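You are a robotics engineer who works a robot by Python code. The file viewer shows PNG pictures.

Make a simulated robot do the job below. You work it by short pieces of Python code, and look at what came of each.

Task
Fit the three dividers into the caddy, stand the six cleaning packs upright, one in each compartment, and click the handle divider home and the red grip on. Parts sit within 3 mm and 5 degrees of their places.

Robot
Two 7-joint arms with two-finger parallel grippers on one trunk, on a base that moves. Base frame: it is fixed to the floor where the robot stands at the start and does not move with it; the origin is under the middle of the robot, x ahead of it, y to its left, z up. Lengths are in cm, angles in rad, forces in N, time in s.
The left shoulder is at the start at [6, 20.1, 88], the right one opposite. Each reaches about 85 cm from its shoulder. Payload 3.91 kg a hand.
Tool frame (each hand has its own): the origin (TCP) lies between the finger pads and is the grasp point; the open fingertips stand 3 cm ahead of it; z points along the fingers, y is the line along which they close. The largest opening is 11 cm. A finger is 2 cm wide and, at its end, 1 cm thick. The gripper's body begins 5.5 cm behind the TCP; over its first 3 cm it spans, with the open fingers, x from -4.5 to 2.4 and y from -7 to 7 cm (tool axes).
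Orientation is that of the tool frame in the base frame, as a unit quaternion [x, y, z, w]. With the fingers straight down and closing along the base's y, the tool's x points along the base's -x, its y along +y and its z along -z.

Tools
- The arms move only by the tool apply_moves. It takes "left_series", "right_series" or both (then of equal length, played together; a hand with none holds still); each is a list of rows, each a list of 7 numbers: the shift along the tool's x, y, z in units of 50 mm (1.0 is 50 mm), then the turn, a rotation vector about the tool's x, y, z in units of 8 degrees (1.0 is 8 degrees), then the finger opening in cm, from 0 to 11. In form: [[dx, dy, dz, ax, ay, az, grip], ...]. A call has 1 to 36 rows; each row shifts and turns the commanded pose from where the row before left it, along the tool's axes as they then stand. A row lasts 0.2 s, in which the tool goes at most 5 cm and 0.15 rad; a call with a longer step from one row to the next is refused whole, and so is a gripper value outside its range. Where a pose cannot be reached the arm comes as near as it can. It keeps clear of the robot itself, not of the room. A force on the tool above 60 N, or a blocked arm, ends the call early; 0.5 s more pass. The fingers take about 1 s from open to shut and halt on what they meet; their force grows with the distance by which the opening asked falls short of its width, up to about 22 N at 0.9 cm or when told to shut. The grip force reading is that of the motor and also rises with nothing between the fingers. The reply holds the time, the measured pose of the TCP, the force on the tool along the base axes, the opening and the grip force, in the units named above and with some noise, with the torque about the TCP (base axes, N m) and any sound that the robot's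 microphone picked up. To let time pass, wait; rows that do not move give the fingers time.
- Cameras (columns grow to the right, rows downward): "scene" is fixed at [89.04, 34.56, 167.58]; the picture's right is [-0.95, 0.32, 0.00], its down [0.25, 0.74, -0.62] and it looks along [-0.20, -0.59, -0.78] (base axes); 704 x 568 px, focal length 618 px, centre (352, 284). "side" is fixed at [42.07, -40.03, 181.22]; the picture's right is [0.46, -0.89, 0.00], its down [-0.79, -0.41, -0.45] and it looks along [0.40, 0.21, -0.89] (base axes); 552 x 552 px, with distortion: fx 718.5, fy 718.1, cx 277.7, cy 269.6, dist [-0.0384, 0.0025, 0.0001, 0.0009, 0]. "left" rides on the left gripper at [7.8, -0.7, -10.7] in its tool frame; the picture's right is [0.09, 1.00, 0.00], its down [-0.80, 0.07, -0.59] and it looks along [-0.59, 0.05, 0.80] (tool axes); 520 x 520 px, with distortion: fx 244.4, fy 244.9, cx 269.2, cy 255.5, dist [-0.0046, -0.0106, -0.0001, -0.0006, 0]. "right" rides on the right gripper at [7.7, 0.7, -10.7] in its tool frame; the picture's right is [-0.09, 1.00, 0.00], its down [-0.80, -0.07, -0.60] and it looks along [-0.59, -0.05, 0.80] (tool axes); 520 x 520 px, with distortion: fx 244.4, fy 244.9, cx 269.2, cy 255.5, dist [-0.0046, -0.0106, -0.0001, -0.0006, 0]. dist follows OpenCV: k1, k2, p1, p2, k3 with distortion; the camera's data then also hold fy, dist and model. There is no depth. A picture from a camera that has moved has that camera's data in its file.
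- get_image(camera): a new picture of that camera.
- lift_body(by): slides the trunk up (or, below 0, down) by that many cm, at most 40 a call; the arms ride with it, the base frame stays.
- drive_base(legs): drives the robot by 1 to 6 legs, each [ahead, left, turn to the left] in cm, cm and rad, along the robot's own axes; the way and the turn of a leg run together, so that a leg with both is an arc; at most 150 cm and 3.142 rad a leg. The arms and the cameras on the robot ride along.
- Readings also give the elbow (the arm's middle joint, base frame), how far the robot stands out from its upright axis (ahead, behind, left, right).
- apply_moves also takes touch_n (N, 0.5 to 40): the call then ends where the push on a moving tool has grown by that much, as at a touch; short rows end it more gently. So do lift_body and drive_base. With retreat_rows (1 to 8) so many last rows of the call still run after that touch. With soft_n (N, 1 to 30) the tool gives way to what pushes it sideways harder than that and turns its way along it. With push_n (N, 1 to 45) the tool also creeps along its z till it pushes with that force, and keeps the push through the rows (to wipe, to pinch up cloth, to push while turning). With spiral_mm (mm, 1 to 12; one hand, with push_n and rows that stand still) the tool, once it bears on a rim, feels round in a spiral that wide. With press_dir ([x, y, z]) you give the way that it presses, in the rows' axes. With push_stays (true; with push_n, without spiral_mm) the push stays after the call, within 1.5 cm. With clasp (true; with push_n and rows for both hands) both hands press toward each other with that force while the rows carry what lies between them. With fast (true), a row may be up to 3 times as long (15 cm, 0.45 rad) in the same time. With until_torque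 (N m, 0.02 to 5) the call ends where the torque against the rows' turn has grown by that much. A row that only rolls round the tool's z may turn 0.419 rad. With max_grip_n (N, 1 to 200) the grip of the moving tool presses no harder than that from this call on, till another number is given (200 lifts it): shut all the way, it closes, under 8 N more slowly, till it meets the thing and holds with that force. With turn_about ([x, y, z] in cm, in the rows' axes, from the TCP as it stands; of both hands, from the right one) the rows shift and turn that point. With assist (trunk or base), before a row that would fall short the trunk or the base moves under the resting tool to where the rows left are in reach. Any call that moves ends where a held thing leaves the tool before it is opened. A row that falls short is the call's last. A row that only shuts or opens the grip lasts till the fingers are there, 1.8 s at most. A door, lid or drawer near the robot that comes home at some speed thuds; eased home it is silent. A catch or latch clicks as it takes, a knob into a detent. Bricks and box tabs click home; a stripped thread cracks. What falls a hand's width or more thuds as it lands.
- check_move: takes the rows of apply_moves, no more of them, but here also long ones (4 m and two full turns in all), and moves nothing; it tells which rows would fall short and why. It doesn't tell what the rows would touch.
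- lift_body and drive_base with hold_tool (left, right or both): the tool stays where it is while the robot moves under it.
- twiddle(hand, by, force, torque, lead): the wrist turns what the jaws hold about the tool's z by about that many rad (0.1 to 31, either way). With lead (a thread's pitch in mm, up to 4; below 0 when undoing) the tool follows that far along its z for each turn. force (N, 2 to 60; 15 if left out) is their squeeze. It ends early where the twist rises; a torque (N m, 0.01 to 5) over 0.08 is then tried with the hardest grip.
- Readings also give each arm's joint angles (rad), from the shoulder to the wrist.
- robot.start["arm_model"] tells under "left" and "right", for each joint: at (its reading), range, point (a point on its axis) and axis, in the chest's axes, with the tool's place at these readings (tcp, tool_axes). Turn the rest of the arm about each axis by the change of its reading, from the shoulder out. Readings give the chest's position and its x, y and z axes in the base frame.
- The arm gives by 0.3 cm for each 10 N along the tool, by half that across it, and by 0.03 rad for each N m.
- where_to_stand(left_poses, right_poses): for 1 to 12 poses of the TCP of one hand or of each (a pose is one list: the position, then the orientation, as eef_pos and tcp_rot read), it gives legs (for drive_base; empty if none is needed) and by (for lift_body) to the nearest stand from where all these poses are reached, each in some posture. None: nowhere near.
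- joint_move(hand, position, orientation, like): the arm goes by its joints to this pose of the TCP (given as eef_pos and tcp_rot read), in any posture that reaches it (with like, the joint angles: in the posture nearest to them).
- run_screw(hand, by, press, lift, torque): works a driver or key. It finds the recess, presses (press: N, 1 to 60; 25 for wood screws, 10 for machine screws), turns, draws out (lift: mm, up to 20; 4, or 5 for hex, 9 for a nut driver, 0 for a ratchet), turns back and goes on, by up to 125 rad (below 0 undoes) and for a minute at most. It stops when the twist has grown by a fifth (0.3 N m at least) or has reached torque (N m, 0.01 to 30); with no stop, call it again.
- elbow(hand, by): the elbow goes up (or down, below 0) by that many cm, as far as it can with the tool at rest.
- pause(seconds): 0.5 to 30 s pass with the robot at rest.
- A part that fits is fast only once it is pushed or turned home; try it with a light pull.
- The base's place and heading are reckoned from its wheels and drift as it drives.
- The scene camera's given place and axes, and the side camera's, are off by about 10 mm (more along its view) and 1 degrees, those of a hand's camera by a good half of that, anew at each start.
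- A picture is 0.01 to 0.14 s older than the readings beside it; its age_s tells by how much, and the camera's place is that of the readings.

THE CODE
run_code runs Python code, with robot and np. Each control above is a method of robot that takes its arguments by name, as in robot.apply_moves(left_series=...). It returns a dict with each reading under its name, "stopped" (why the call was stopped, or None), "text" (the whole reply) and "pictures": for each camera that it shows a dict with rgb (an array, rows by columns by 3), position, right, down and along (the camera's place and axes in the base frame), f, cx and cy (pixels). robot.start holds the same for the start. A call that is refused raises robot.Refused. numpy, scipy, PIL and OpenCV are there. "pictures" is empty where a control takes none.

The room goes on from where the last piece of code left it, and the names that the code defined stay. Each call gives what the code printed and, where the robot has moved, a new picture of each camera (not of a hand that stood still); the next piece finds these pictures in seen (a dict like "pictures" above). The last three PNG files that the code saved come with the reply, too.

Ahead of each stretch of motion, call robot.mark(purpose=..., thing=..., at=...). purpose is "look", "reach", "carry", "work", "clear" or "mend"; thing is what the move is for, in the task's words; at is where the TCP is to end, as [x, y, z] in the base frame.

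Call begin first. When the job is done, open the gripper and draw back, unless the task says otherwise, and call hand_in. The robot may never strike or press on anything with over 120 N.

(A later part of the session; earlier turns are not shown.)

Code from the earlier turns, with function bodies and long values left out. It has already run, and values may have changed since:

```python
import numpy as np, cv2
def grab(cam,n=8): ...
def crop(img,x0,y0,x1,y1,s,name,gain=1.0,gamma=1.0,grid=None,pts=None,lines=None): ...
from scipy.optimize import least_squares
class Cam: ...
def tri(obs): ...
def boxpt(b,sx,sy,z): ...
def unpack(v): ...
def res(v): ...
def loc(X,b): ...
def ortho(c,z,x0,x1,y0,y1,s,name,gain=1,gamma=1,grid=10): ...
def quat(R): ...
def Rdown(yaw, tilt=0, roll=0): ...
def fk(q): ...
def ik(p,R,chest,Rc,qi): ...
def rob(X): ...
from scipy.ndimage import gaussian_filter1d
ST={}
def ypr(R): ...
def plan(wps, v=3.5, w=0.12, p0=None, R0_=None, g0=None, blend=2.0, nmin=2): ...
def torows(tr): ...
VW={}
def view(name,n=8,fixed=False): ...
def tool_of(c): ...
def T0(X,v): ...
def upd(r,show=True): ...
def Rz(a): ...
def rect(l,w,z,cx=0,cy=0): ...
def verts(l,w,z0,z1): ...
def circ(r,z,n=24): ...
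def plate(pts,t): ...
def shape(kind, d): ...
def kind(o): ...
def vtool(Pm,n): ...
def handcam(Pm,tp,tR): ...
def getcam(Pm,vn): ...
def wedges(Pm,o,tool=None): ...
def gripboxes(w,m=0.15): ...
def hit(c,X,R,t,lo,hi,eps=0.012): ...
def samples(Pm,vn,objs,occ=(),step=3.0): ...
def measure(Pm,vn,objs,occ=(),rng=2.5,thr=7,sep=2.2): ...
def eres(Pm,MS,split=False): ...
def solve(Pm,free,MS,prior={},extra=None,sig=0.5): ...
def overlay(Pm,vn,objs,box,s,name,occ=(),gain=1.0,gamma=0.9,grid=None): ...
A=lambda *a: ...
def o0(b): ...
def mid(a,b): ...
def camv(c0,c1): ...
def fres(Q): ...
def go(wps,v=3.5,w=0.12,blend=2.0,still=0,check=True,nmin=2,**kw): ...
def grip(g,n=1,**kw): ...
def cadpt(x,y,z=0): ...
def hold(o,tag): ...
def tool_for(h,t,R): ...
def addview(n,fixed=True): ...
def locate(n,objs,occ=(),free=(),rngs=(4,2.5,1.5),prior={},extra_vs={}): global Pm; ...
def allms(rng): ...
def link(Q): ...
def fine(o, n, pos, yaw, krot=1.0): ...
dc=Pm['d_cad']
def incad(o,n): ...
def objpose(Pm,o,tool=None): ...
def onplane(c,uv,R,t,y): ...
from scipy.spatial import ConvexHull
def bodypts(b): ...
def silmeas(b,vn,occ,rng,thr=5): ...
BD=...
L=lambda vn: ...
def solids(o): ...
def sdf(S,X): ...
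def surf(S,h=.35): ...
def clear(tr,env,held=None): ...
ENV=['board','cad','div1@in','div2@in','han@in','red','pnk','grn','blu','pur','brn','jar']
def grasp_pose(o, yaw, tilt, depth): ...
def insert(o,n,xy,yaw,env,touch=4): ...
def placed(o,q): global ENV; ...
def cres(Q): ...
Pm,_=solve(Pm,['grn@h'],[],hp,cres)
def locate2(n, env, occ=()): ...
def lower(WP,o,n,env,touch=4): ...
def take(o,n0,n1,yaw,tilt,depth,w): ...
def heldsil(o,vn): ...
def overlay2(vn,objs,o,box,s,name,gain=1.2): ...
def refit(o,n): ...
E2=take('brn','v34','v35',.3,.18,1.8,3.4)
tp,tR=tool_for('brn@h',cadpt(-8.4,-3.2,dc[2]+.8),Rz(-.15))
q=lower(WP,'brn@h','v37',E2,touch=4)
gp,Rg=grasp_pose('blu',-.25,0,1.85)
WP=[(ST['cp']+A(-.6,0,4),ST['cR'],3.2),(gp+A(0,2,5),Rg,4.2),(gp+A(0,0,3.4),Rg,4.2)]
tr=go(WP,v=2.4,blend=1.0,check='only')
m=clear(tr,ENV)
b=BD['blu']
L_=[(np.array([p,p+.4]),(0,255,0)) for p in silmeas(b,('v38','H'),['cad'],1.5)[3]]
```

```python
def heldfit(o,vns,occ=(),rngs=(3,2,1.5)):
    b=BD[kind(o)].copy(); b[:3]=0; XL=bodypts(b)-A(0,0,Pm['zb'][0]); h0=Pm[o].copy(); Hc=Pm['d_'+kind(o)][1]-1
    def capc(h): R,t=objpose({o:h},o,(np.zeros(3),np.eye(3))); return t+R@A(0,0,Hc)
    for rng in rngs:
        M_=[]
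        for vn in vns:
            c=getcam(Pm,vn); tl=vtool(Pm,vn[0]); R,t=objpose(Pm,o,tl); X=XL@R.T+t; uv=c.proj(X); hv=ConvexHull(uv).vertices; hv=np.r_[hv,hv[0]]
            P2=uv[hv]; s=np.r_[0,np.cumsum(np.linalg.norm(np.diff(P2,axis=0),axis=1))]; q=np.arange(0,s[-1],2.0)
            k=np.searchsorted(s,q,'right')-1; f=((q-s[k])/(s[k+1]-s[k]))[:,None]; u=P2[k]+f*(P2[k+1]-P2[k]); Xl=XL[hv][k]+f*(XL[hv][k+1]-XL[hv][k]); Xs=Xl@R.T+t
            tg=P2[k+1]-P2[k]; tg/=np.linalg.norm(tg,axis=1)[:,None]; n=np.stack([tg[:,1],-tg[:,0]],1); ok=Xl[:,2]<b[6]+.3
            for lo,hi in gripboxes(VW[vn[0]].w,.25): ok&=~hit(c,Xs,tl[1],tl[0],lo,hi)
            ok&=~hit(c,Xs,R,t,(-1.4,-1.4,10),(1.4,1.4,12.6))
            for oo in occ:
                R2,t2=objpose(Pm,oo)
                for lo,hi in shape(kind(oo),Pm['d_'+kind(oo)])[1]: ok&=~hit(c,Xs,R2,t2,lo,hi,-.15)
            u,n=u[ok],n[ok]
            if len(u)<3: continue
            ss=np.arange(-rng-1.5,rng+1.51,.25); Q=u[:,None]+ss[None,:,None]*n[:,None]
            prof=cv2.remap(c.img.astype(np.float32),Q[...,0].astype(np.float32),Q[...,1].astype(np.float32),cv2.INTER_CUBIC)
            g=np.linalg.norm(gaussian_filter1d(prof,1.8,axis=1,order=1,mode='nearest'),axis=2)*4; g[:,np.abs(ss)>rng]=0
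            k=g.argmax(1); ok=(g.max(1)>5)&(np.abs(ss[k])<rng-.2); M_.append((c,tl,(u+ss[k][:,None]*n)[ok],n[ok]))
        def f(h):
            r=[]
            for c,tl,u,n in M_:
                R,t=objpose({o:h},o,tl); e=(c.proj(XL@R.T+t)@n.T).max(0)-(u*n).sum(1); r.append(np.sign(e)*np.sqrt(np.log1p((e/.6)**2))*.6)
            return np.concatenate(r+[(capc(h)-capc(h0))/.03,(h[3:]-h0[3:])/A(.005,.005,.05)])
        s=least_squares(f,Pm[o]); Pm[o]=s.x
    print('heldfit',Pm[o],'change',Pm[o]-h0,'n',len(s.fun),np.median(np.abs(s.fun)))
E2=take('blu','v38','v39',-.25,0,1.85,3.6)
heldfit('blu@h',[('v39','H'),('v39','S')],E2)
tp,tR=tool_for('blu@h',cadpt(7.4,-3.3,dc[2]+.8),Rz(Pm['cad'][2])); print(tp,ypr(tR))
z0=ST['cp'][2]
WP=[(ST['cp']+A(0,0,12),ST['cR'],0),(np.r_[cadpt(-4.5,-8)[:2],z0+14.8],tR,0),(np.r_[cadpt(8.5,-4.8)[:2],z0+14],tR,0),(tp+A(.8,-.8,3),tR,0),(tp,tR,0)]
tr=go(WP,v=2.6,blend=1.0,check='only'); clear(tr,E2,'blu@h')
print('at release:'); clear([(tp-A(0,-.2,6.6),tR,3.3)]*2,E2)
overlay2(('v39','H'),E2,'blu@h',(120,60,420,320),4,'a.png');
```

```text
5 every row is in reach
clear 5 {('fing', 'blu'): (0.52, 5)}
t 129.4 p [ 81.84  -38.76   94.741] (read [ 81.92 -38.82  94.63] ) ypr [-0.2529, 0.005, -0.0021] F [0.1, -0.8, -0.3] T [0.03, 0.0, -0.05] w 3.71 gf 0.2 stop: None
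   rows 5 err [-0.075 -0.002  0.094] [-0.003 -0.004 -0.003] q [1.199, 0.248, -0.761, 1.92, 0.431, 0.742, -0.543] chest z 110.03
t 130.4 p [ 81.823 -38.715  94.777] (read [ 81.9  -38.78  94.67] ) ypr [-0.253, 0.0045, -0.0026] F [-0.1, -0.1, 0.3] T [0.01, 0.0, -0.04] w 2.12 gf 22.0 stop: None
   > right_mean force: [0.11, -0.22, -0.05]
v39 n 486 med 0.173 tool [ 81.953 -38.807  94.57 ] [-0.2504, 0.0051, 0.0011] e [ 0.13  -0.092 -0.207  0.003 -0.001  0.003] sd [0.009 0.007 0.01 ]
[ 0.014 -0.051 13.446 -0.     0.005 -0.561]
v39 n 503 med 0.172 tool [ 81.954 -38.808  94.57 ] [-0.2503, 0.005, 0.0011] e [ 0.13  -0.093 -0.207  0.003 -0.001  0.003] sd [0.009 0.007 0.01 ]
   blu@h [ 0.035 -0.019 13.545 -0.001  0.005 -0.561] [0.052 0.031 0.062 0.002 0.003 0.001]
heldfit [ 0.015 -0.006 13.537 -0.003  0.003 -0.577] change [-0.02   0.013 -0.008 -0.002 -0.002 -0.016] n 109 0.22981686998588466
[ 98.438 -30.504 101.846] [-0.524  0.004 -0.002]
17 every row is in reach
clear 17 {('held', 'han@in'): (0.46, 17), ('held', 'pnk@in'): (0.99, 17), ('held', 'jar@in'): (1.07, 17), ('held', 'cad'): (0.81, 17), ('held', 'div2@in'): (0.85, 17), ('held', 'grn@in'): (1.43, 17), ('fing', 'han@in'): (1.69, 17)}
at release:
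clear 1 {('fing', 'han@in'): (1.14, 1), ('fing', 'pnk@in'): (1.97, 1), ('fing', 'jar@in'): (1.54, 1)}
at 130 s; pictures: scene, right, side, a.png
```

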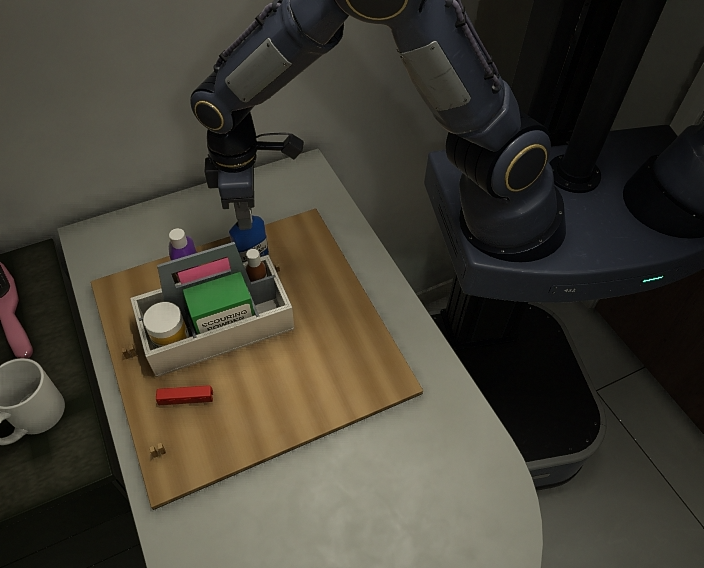

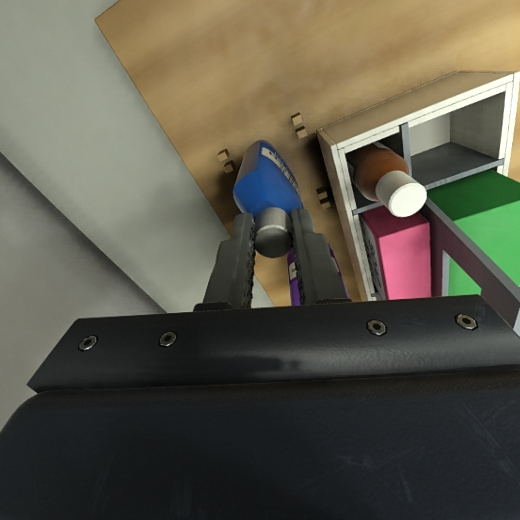

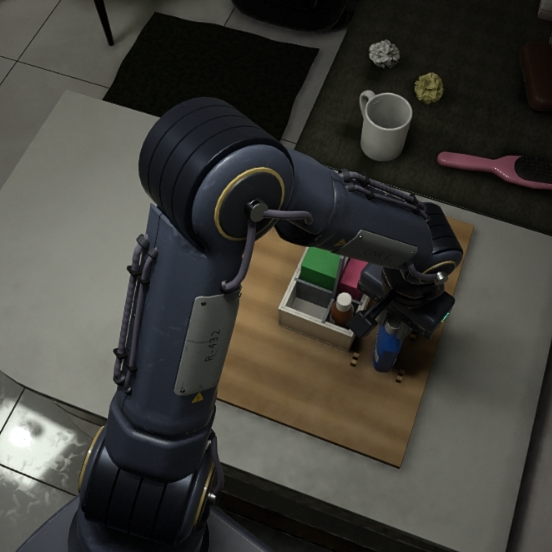

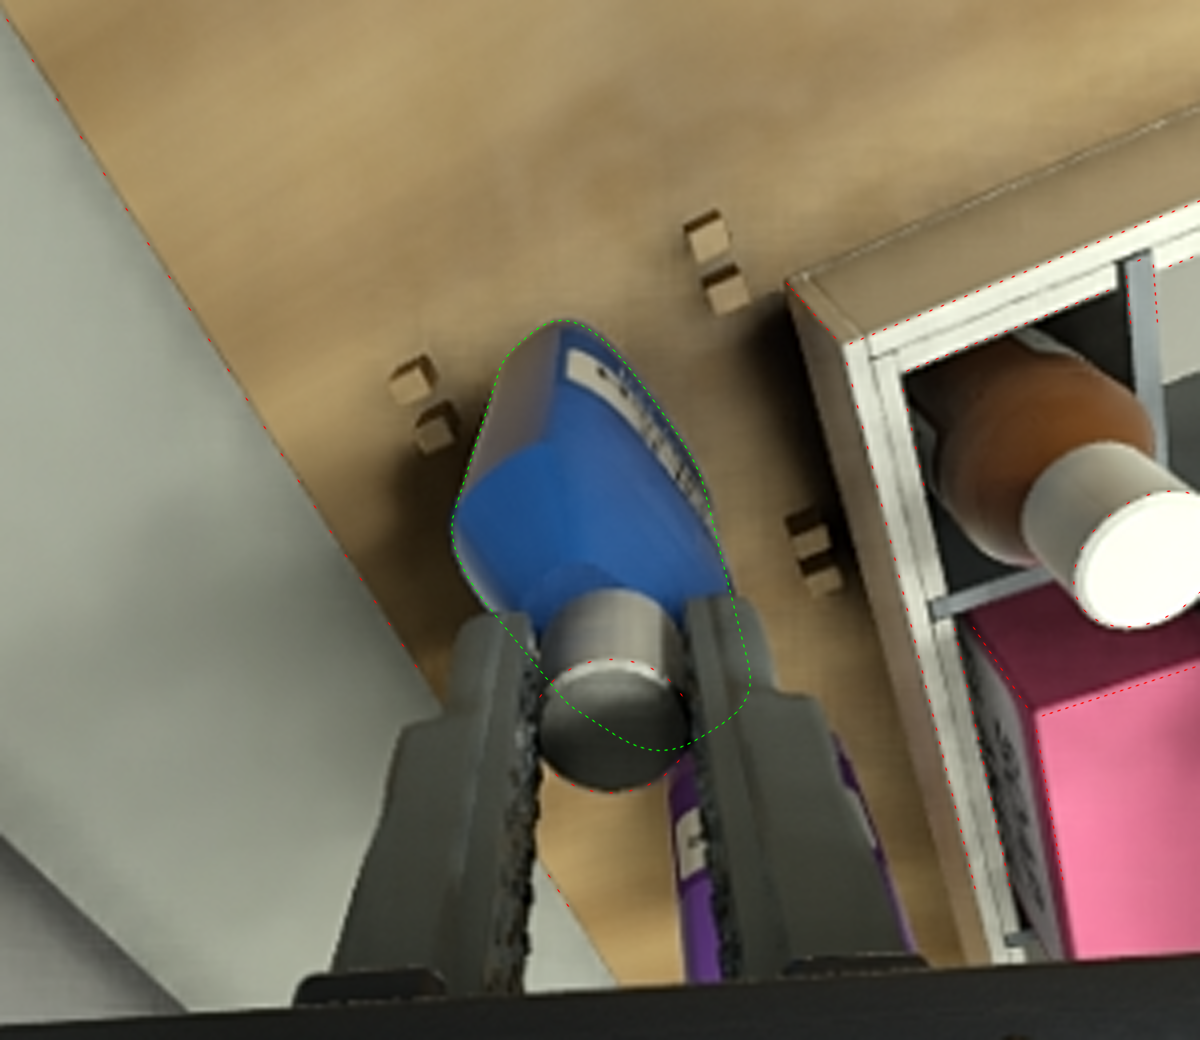

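```python
robot.mark(purpose='carry',thing='tile polish pack',at=list(tp-A(0,0,6.6)))
go(WP,v=2.3,blend=1.0)
addview('v40')
locate2('v40',E2,occ=['blu@h'])
print(incad('blu@h','v40'))
heldfit('blu@h',[('v40','H'),('v40','S'),('v40','D')],E2,rngs=(2,1.5))
print(incad('blu@h','v40'))
overlay2(('v40','H'),E2,'blu@h',(120,60,420,320),4,'a.png')
overlay2(('v40','S'),E2,'blu@h',(90,200,210,350),6,'b.png');
overlay2(('v40','D'),E2,'blu@h',(330,160,440,270),7,'c.png',gain=1.5);
```

```text
t 134.6 p [ 98.366 -30.547 101.914] (read [ 98.41 -30.45 102.03] ) ypr [-0.5186, 0.0038, -0.0064] F [-0.1, -0.7, -0.6] T [0.06, 0.02, 0.04] w 2.12 gf 22.2 stop: None
   rows 19 err [-0.072 -0.043  0.068] [-0.004  0.003  0.005] q [1.079, 0.429, -0.684, 1.283, 0.319, 1.169, 0.176] chest z 110.06
v40 n 610 med 0.242 tool [ 98.455 -30.421 101.834] [-0.519, 0.0062, -0.0049] e [ 0.089  0.126 -0.08   0.    -0.003 -0.   ] sd [0.011 0.005 0.01 ]
(array([ 7.424, -3.273,  7.174]), array([ 0.005, -0.   , -0.004]))
heldfit [ 0.056  0.027 13.532 -0.007  0.005 -0.569] change [ 0.042  0.033 -0.005 -0.005  0.002  0.008] n 121 0.29212904594136213
(array([ 7.407, -3.222,  7.178]), array([-0.003,  0.   ,  0.001]))
at 135 s; pictures: scene, right, side, a.png, b.png, c.png
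```

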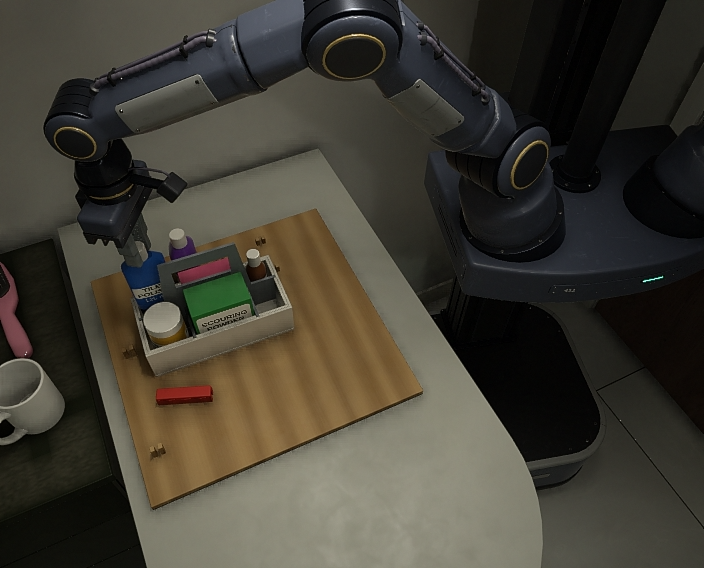

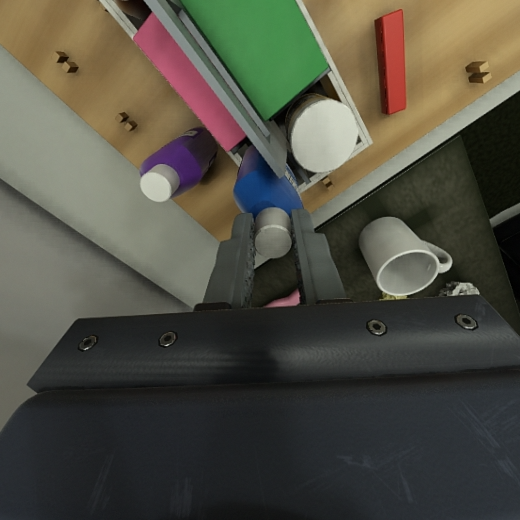

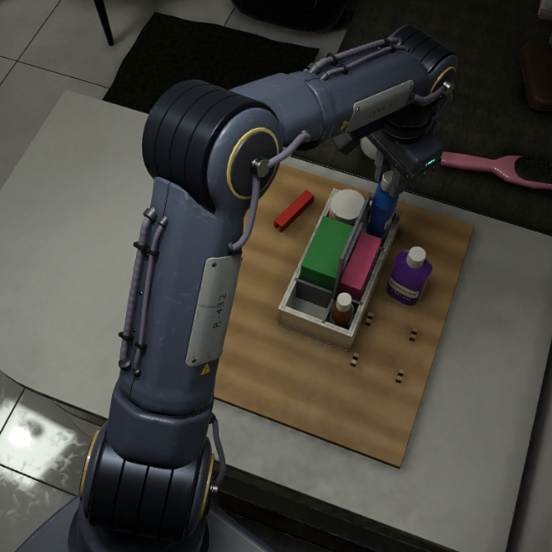

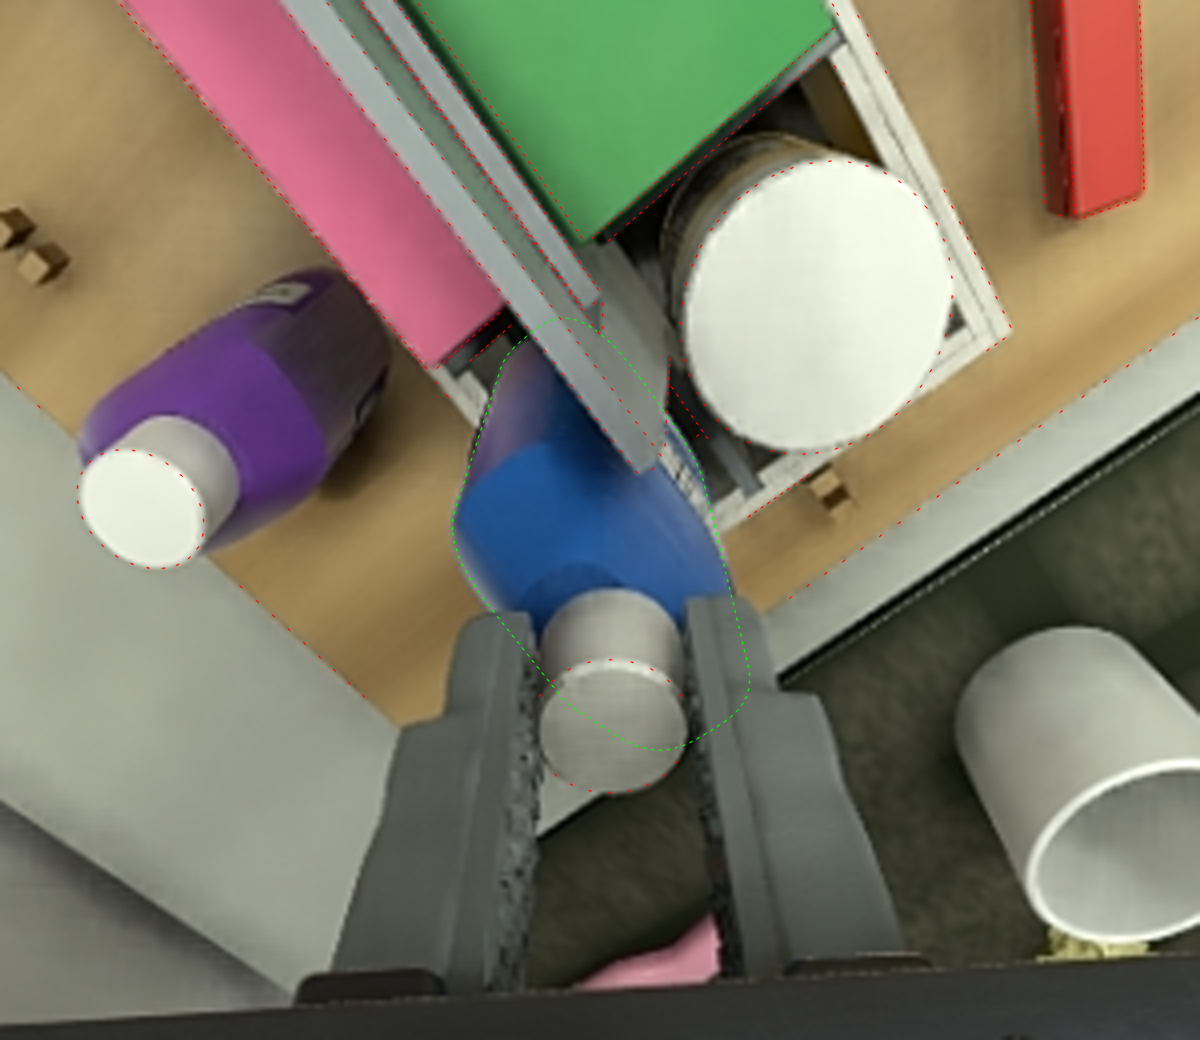

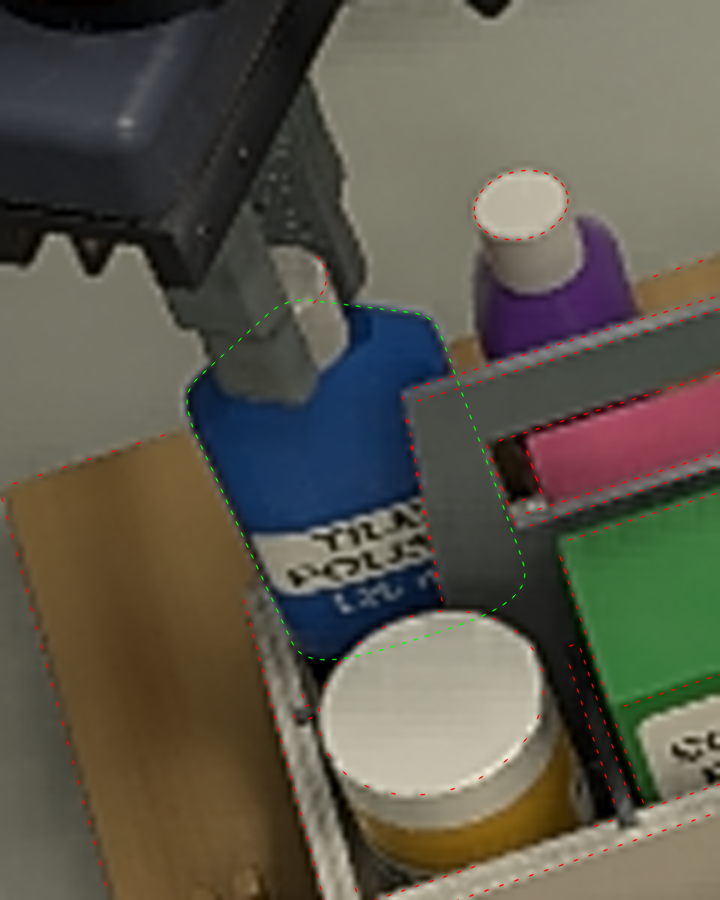

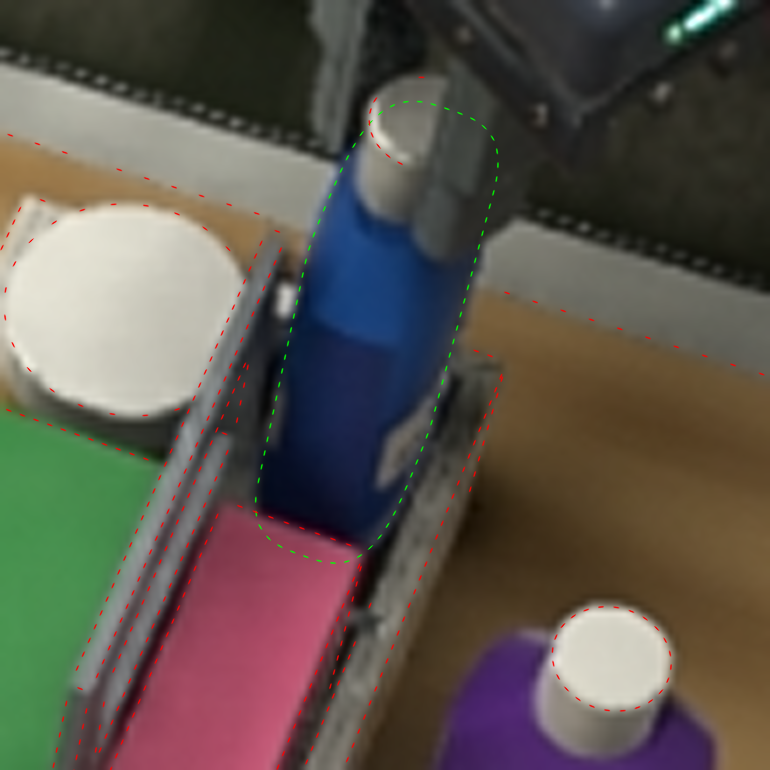

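```python
WP=insert('blu@h','v40',(7.35,-3.12),0,E2)
q=lower(WP,'blu@h','v41',E2,touch=4)
overlay2(('v41','H'),E2,'blu@h',(120,60,420,320),4,'a.png');
```

```text
17 every row is in reach
clear 16 {('held', 'cad'): (0.03, 16), ('held', 'div2@in'): (0.2, 16), ('fing', 'han@in'): (0.87, 16), ('held', 'han@in'): (0.28, 3), ('held', 'pnk@in'): (0.9, 3), ('held', 'grn@in'): (1.26, 3), ('held', 'jar@in'): (0.92, 16), ('fing', 'jar@in'): (1.58, 16)}
t 138.9 p [ 98.454 -30.357  95.383] (read [ 98.54 -30.27  95.47] ) ypr [-0.5214, 0.0063, -0.0052] F [-0.1, 1.0, -0.1] T [0.02, -0.08, -0.01] w 2.12 gf 22.2 stop: stopped in row 19 (right hand): the force on the tool changed by as much as was asked; the commanded pose now lies on the row's line, as far along as the tool got
   > right_mean force: [0.12, 0.19, 1.65]
   > stopped in row 19 (right hand): the force on the tool changed by as much as was asked; the commanded pose now lies on the row's line, as far along as the tool got
   rows 19 err [0.078 0.048 0.247] [-0.004 -0.     0.002] q [1.119, 0.531, -0.642, 1.342, 0.384, 1.021, 0.136] chest z 110.06
v41 n 652 med 0.256 tool [ 98.539 -30.295  95.285] [-0.5181, 0.0093, -0.0067] e [ 0.086  0.062 -0.098 -0.003 -0.002  0.003] sd [0.005 0.003 0.007]
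(array([ 7.52 , -3.145,  0.629]), array([-0.002, -0.001, -0.002]))
at 139 s; pictures: scene, right, side, a.png
```

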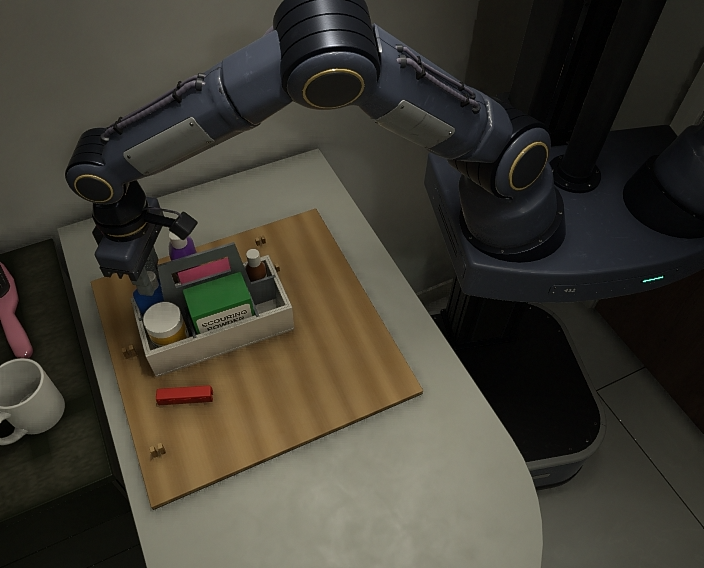

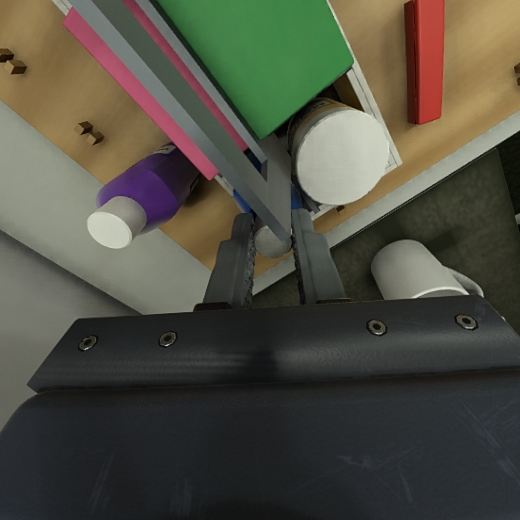

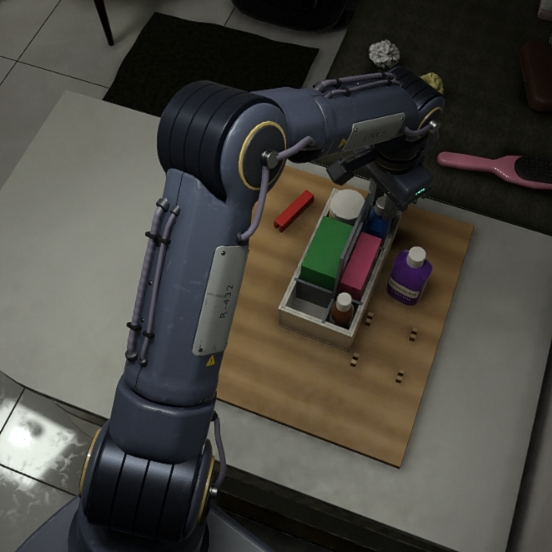

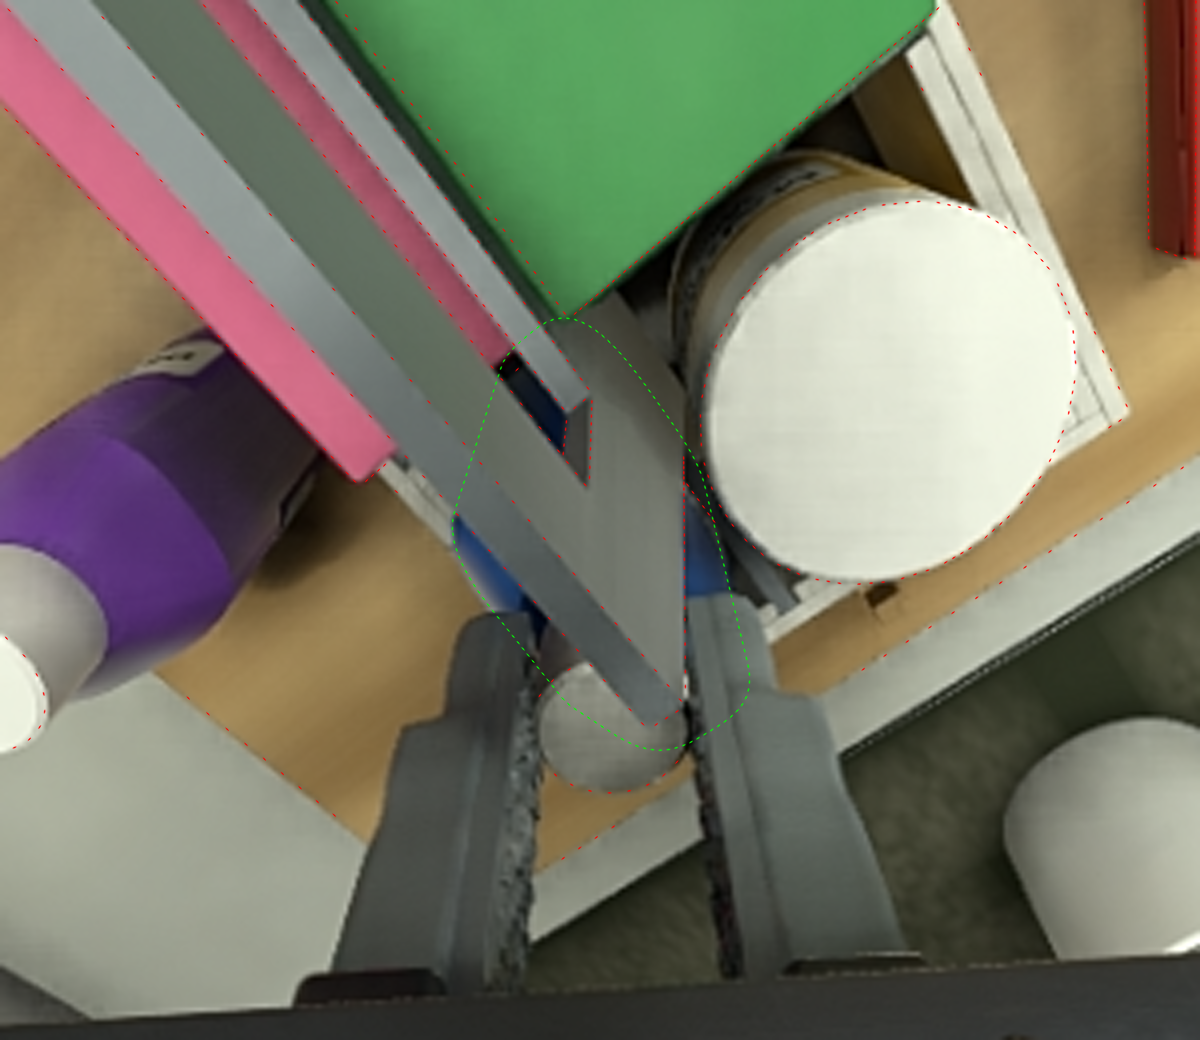

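```python
placed('blu',q)
gp,Rg=grasp_pose('pur',-.25,0,1.85); print(gp)
WP=[(ST['cp']+A(.3,0,4),ST['cR'],3.4),(ST['cp']+A(0,-5,4.8),Rdown(-.4),4.2),(gp+A(.5,0,5),Rg,4.4),(gp+A(0,0,3.4),Rg,4.4)]
ST['g']=3.3; tr=go(WP,v=2.4,blend=1.0,check='only'); m=clear(tr,ENV)
assert m>.2
robot.mark(purpose='clear',thing='tile polish pack',at=list(WP[0][0]))
grip(3.3)
robot.mark(purpose='reach',thing='descaler pack',at=list(gp))
go(WP,v=2.4,blend=1.0)
addview('v42'); locate2('v42',ENV)
refit('pur','v42')
b=BD['pur']; L_=[(np.array([p,p+.4]),(0,255,0)) for p in silmeas(b,('v42','H'),['cad'],1.5)[3]]
crop(VW['v42'].img,150,80,400,310,5,'a.png',1.2,.9,lines=L_);
```

```text
[ 93.    -37.778  94.638]
9 every row is in reach
clear 9 {('fing', 'han@in'): (1.13, 1), ('fing', 'jar@in'): (1.96, 1), ('fing', 'blu@in'): (0.41, 1), ('fing', 'pur'): (1.76, 9)}
t 140.1 p [ 98.432 -30.335  95.379] (read [ 98.52 -30.25  95.47] ) ypr [-0.5213, 0.0058, -0.0065] F [0.2, 0.4, -0.5] T [0.0, -0.01, 0.03] w 3.32 gf 0.0 stop: None
   > right_mean force: [-0.13, -0.04, 0.41]
t 142.3 p [ 92.938 -37.76   98.177] (read [ 93.22 -37.59  98.17] ) ypr [-0.2485, 0.0034, -0.0008] F [0.2, 0.5, 0.1] T [-0.02, 0.0, 0.01] w 4.23 gf 0.1 stop: None
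   rows 9 err [-0.062  0.019  0.139] [-0.002 -0.003  0.002] q [1.281, 0.382, -0.611, 1.491, 0.36, 1.005, -0.318] chest z 110.06
v42 n 724 med 0.301 tool [ 93.177 -37.82   98.078] [-0.2433, 0.0012, 0.0018] e [ 0.239 -0.06  -0.099  0.003  0.002  0.005] sd [0.012 0.005 0.006]
v42 n 731 med 0.311 tool [ 93.216 -37.815  98.073] [-0.2422, -0.001, 0.0011] e [ 0.278 -0.055 -0.104  0.003  0.004  0.006] sd [0.012 0.005 0.006]
   pur [ 93.062 -37.801   1.464] [0.015 0.014 0.   ]
at 142 s; pictures: scene, right, side, a.png
```

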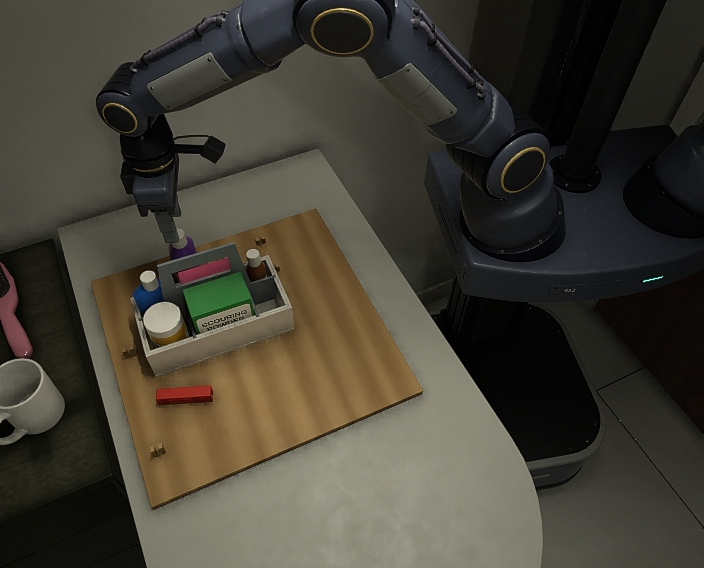

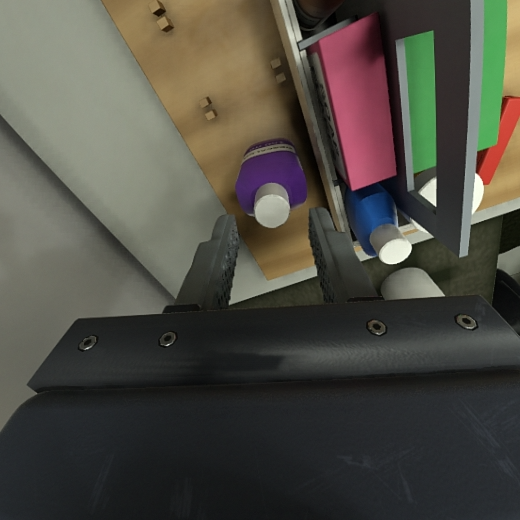

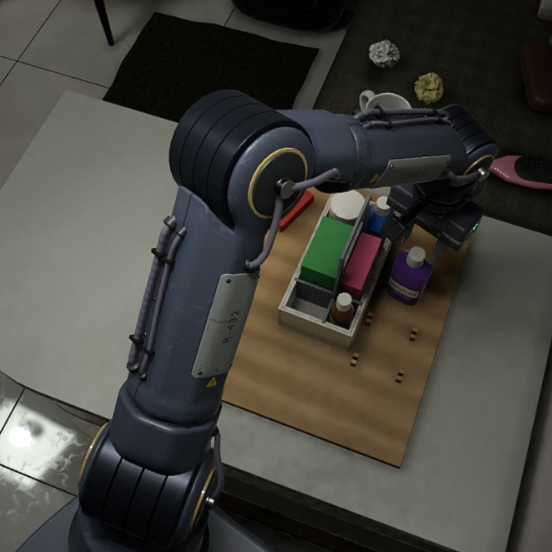

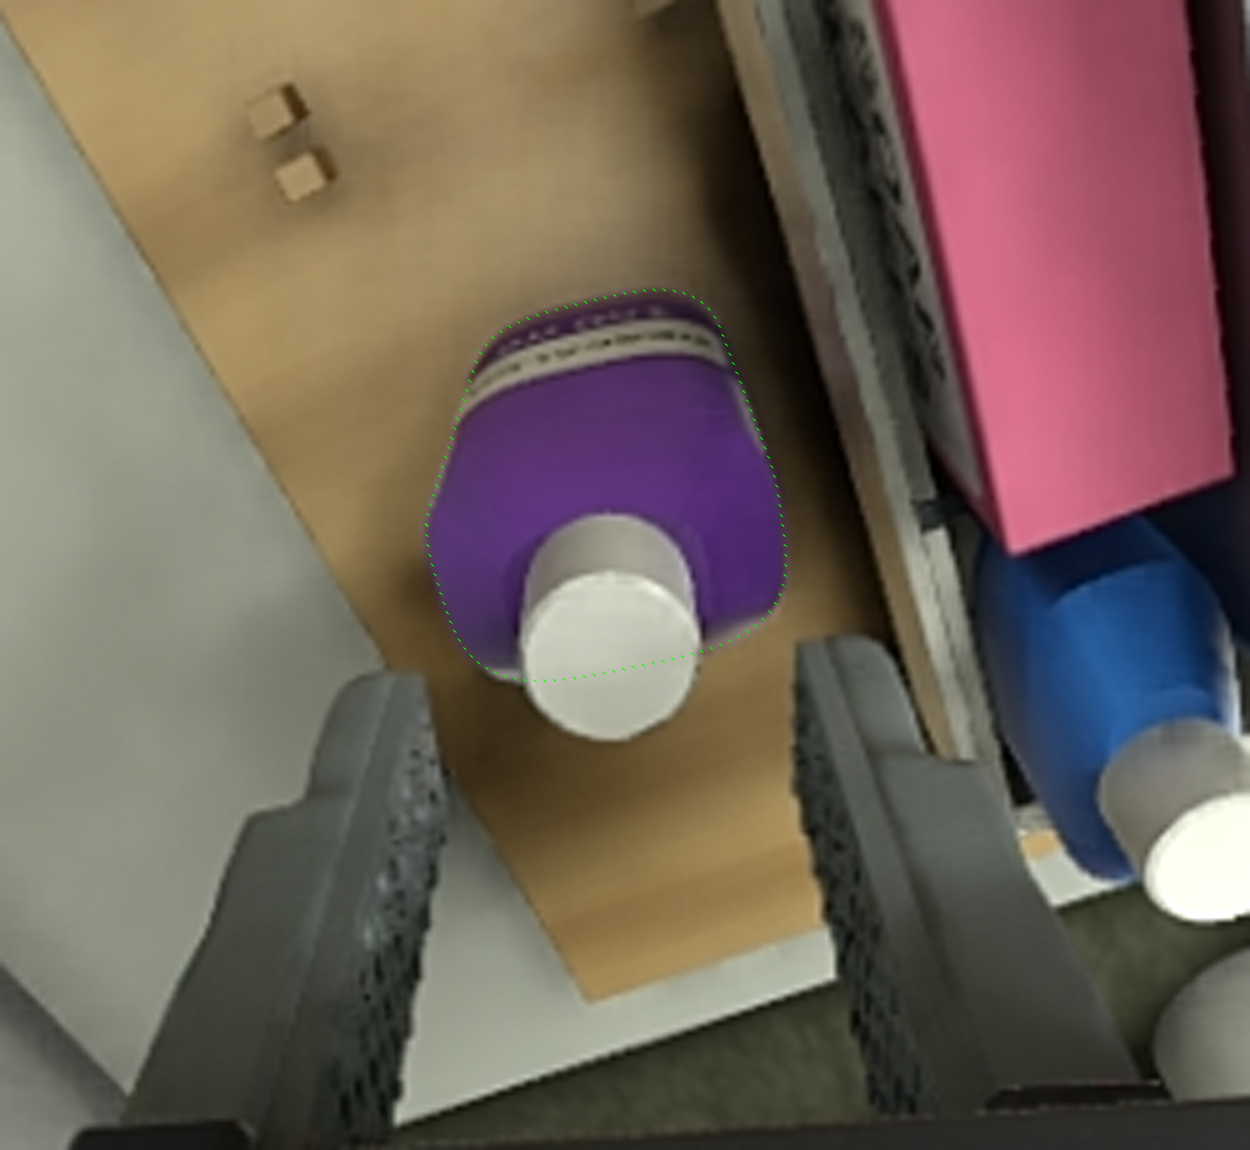

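```python
E2=take('pur','v42','v43',-.25,0,1.85,3.8)
heldfit('pur@h',[('v43','H'),('v43','D')],E2)
tp,tR=tool_for('pur@h',cadpt(-8.45,2.1,dc[2]+.8),Rz(Pm['cad'][2]+np.pi/2)); print(tp,ypr(tR))
z0=ST['cp'][2]
WP=[(ST['cp']+A(-.5,-.2,5),ST['cR'],0),(np.r_[cadpt(-7,-9)[:2],z0+13.6],tR,0),(np.r_[cadpt(-10.3,-4)[:2],z0+13.8],tR,0),(np.r_[cadpt(-10,2.8)[:2],z0+13],tR,0),(tp+A(-.8,.3,2.5),tR,0),(tp,tR,0)]
tr=go(WP,v=2.4,blend=1.0,check='only'); clear(tr,E2,'pur@h')
print('at release:'); clear([(tp-A(0,0,6.6),tR,3.5)]*2,E2)
overlay2(('v43','H'),E2,'pur@h',(120,60,420,320),4,'a.png');
```

```text
5 every row is in reach
clear 5 {('fing', 'pur'): (0.48, 5)}
t 143.7 p [ 92.835 -37.656  94.62 ] (read [ 92.97 -37.73  94.73] ) ypr [-0.2494, 0.001, -0.0033] F [-0.2, -0.2, 0.0] T [0.02, -0.02, 0.01] w 3.91 gf 0.0 stop: None
   rows 5 err [-0.012  0.109  0.017] [-0.003 -0.     0.001] q [1.304, 0.443, -0.588, 1.52, 0.401, 0.927, -0.349] chest z 110.06
t 144.5 p [ 92.916 -37.668  94.706] (read [ 93.03 -37.85  94.59] ) ypr [-0.2469, 0.0017, -0.0041] F [-0.1, -0.9, 0.3] T [0.0, -0.04, 0.02] w 2.35 gf 22.2 stop: None
   > right_mean force: [0.17, 0.13, -0.07]
v43 n 548 med 0.399 tool [ 93.058 -37.835  94.548] [-0.2437, 0.0, 0.0036] e [ 0.141 -0.167 -0.158  0.008 -0.     0.003] sd [0.007 0.005 0.005]
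[ 0.004 -0.014 13.425  0.003  0.003 -1.708]
v43 n 588 med 0.441 tool [ 93.125 -37.806  94.538] [-0.2421, -0.0013, -0.0006] e [ 0.209 -0.139 -0.168  0.004  0.002  0.005] sd [0.006 0.005 0.005]
   pur@h [ 0.04  -0.032 13.46   0.002  0.002 -1.708] [0.047 0.029 0.057 0.003 0.003 0.001]
heldfit [ 0.051  0.022 13.462 -0.001  0.    -1.709] change [ 0.011  0.054  0.002 -0.003 -0.002 -0.001] n 132 0.23869886706569313
[ 82.384 -26.014 101.772] [-0.086  0.001 -0.001]
17 every row is in reach
clear 17 {('held', 'cad'): (0.81, 17), ('held', 'han@in'): (0.27, 17), ('held', 'grn@in'): (0.92, 17), ('held', 'brn@in'): (0.89, 17), ('held', 'pnk@in'): (1.25, 17), ('held', 'div1@in'): (0.87, 17)}
at release:
clear 1 {('fing', 'han@in'): (1.47, 1), ('fing', 'grn@in'): (1.55, 1), ('fing', 'brn@in'): (1.22, 1)}
at 145 s; pictures: scene, right, side, a.png
```

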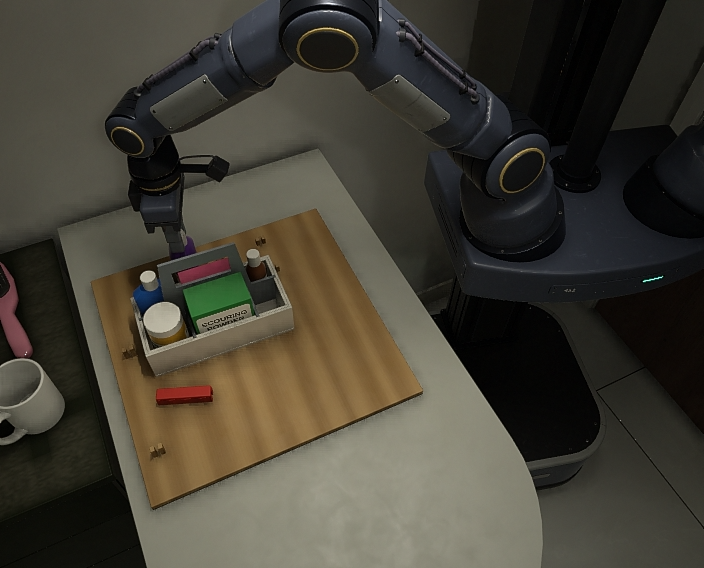

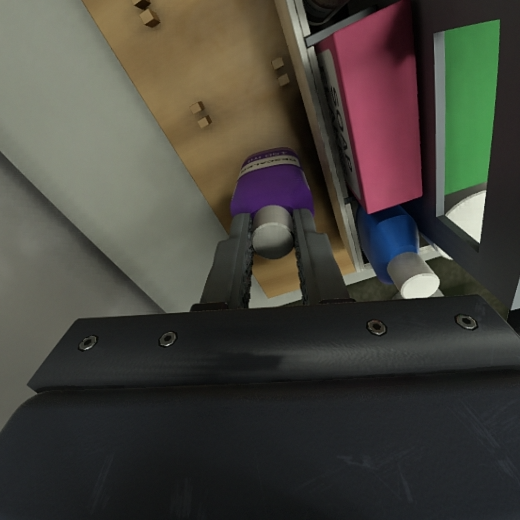

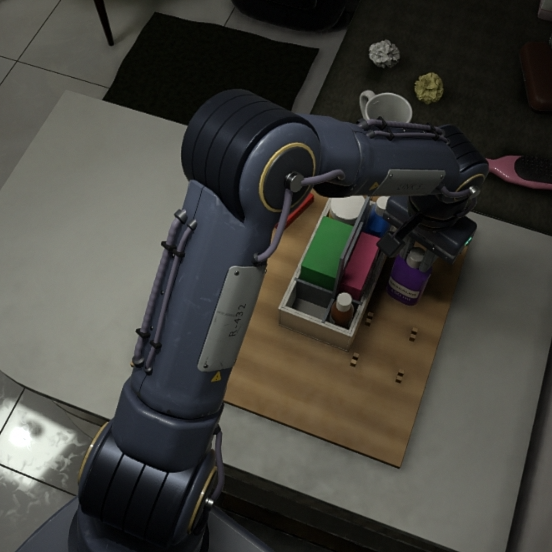

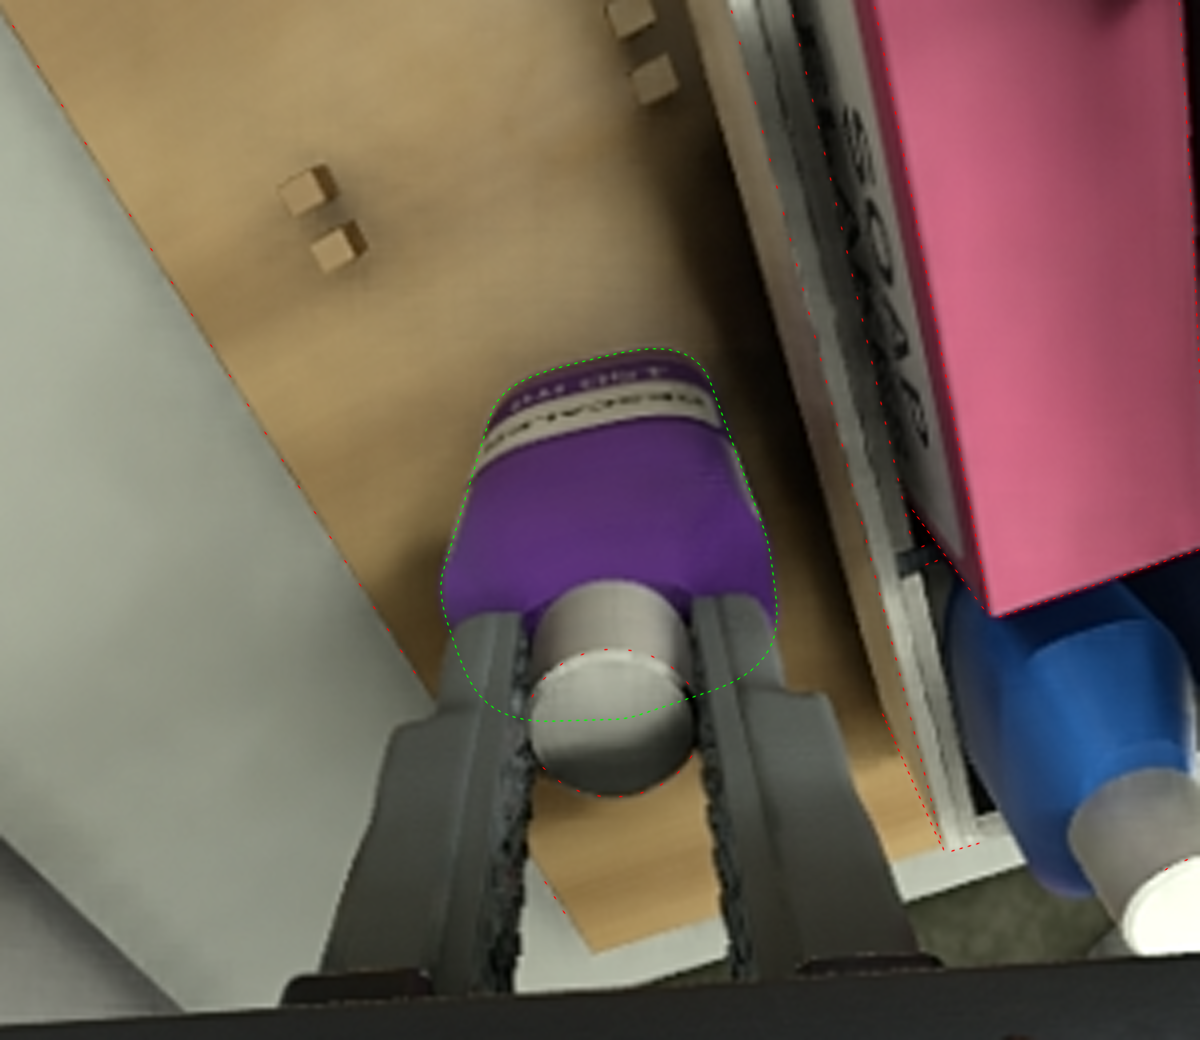

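```python
assert clear(tr[:-3],E2,'pur@h')>1.2
robot.mark(purpose='carry',thing='descaler pack',at=list(tp-A(0,0,6.6)))
go(WP,v=2.2,blend=1.0)
addview('v44')
locate2('v44',E2,occ=['pur@h'])
print(incad('pur@h','v44'))
heldfit('pur@h',[('v44','H'),('v44','S')],E2,rngs=(2,1.5))
print(incad('pur@h','v44'))
overlay2(('v44','H'),E2,'pur@h',(120,60,420,320),4,'a.png')
overlay2(('v44','S'),E2,'pur@h',(200,200,320,350),6,'b.png');
```

```text
clear 14 {('held', 'cad'): (1.43, 4), ('held', 'han@in'): (1.68, 14)}
t 148.8 p [ 82.519 -26.032 101.828] (read [ 82.48 -25.98 101.87] ) ypr [-0.0861, 0.0024, 0.0003] F [0.5, 0.2, -1.5] T [0.02, -0.05, 0.01] w 2.35 gf 22.1 stop: None
   rows 19 err [ 0.134 -0.018  0.057] [ 0.001 -0.002 -0.001] q [1.047, -0.045, -0.398, 1.953, -0.075, 0.88, 0.073] chest z 110.01
v44 n 313 med 0.134 tool [ 82.515 -26.061 101.784] [-0.0858, 0.0016, 0.0037] e [-0.003 -0.029 -0.044  0.003  0.001  0.   ] sd [0.012 0.013 0.009]
(array([-8.301,  2.101,  7.199]), array([ 1.57 , -0.004, -0.002]))
heldfit [ 0.072  0.007 13.459 -0.002  0.002 -1.713] change [ 0.02  -0.015 -0.003 -0.001  0.002 -0.003] n 142 0.24155296235040621
(array([-8.323,  2.088,  7.201]), array([ 1.574, -0.004,  0.001]))
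at 149 s; pictures: scene, right, side, a.png, b.png
```

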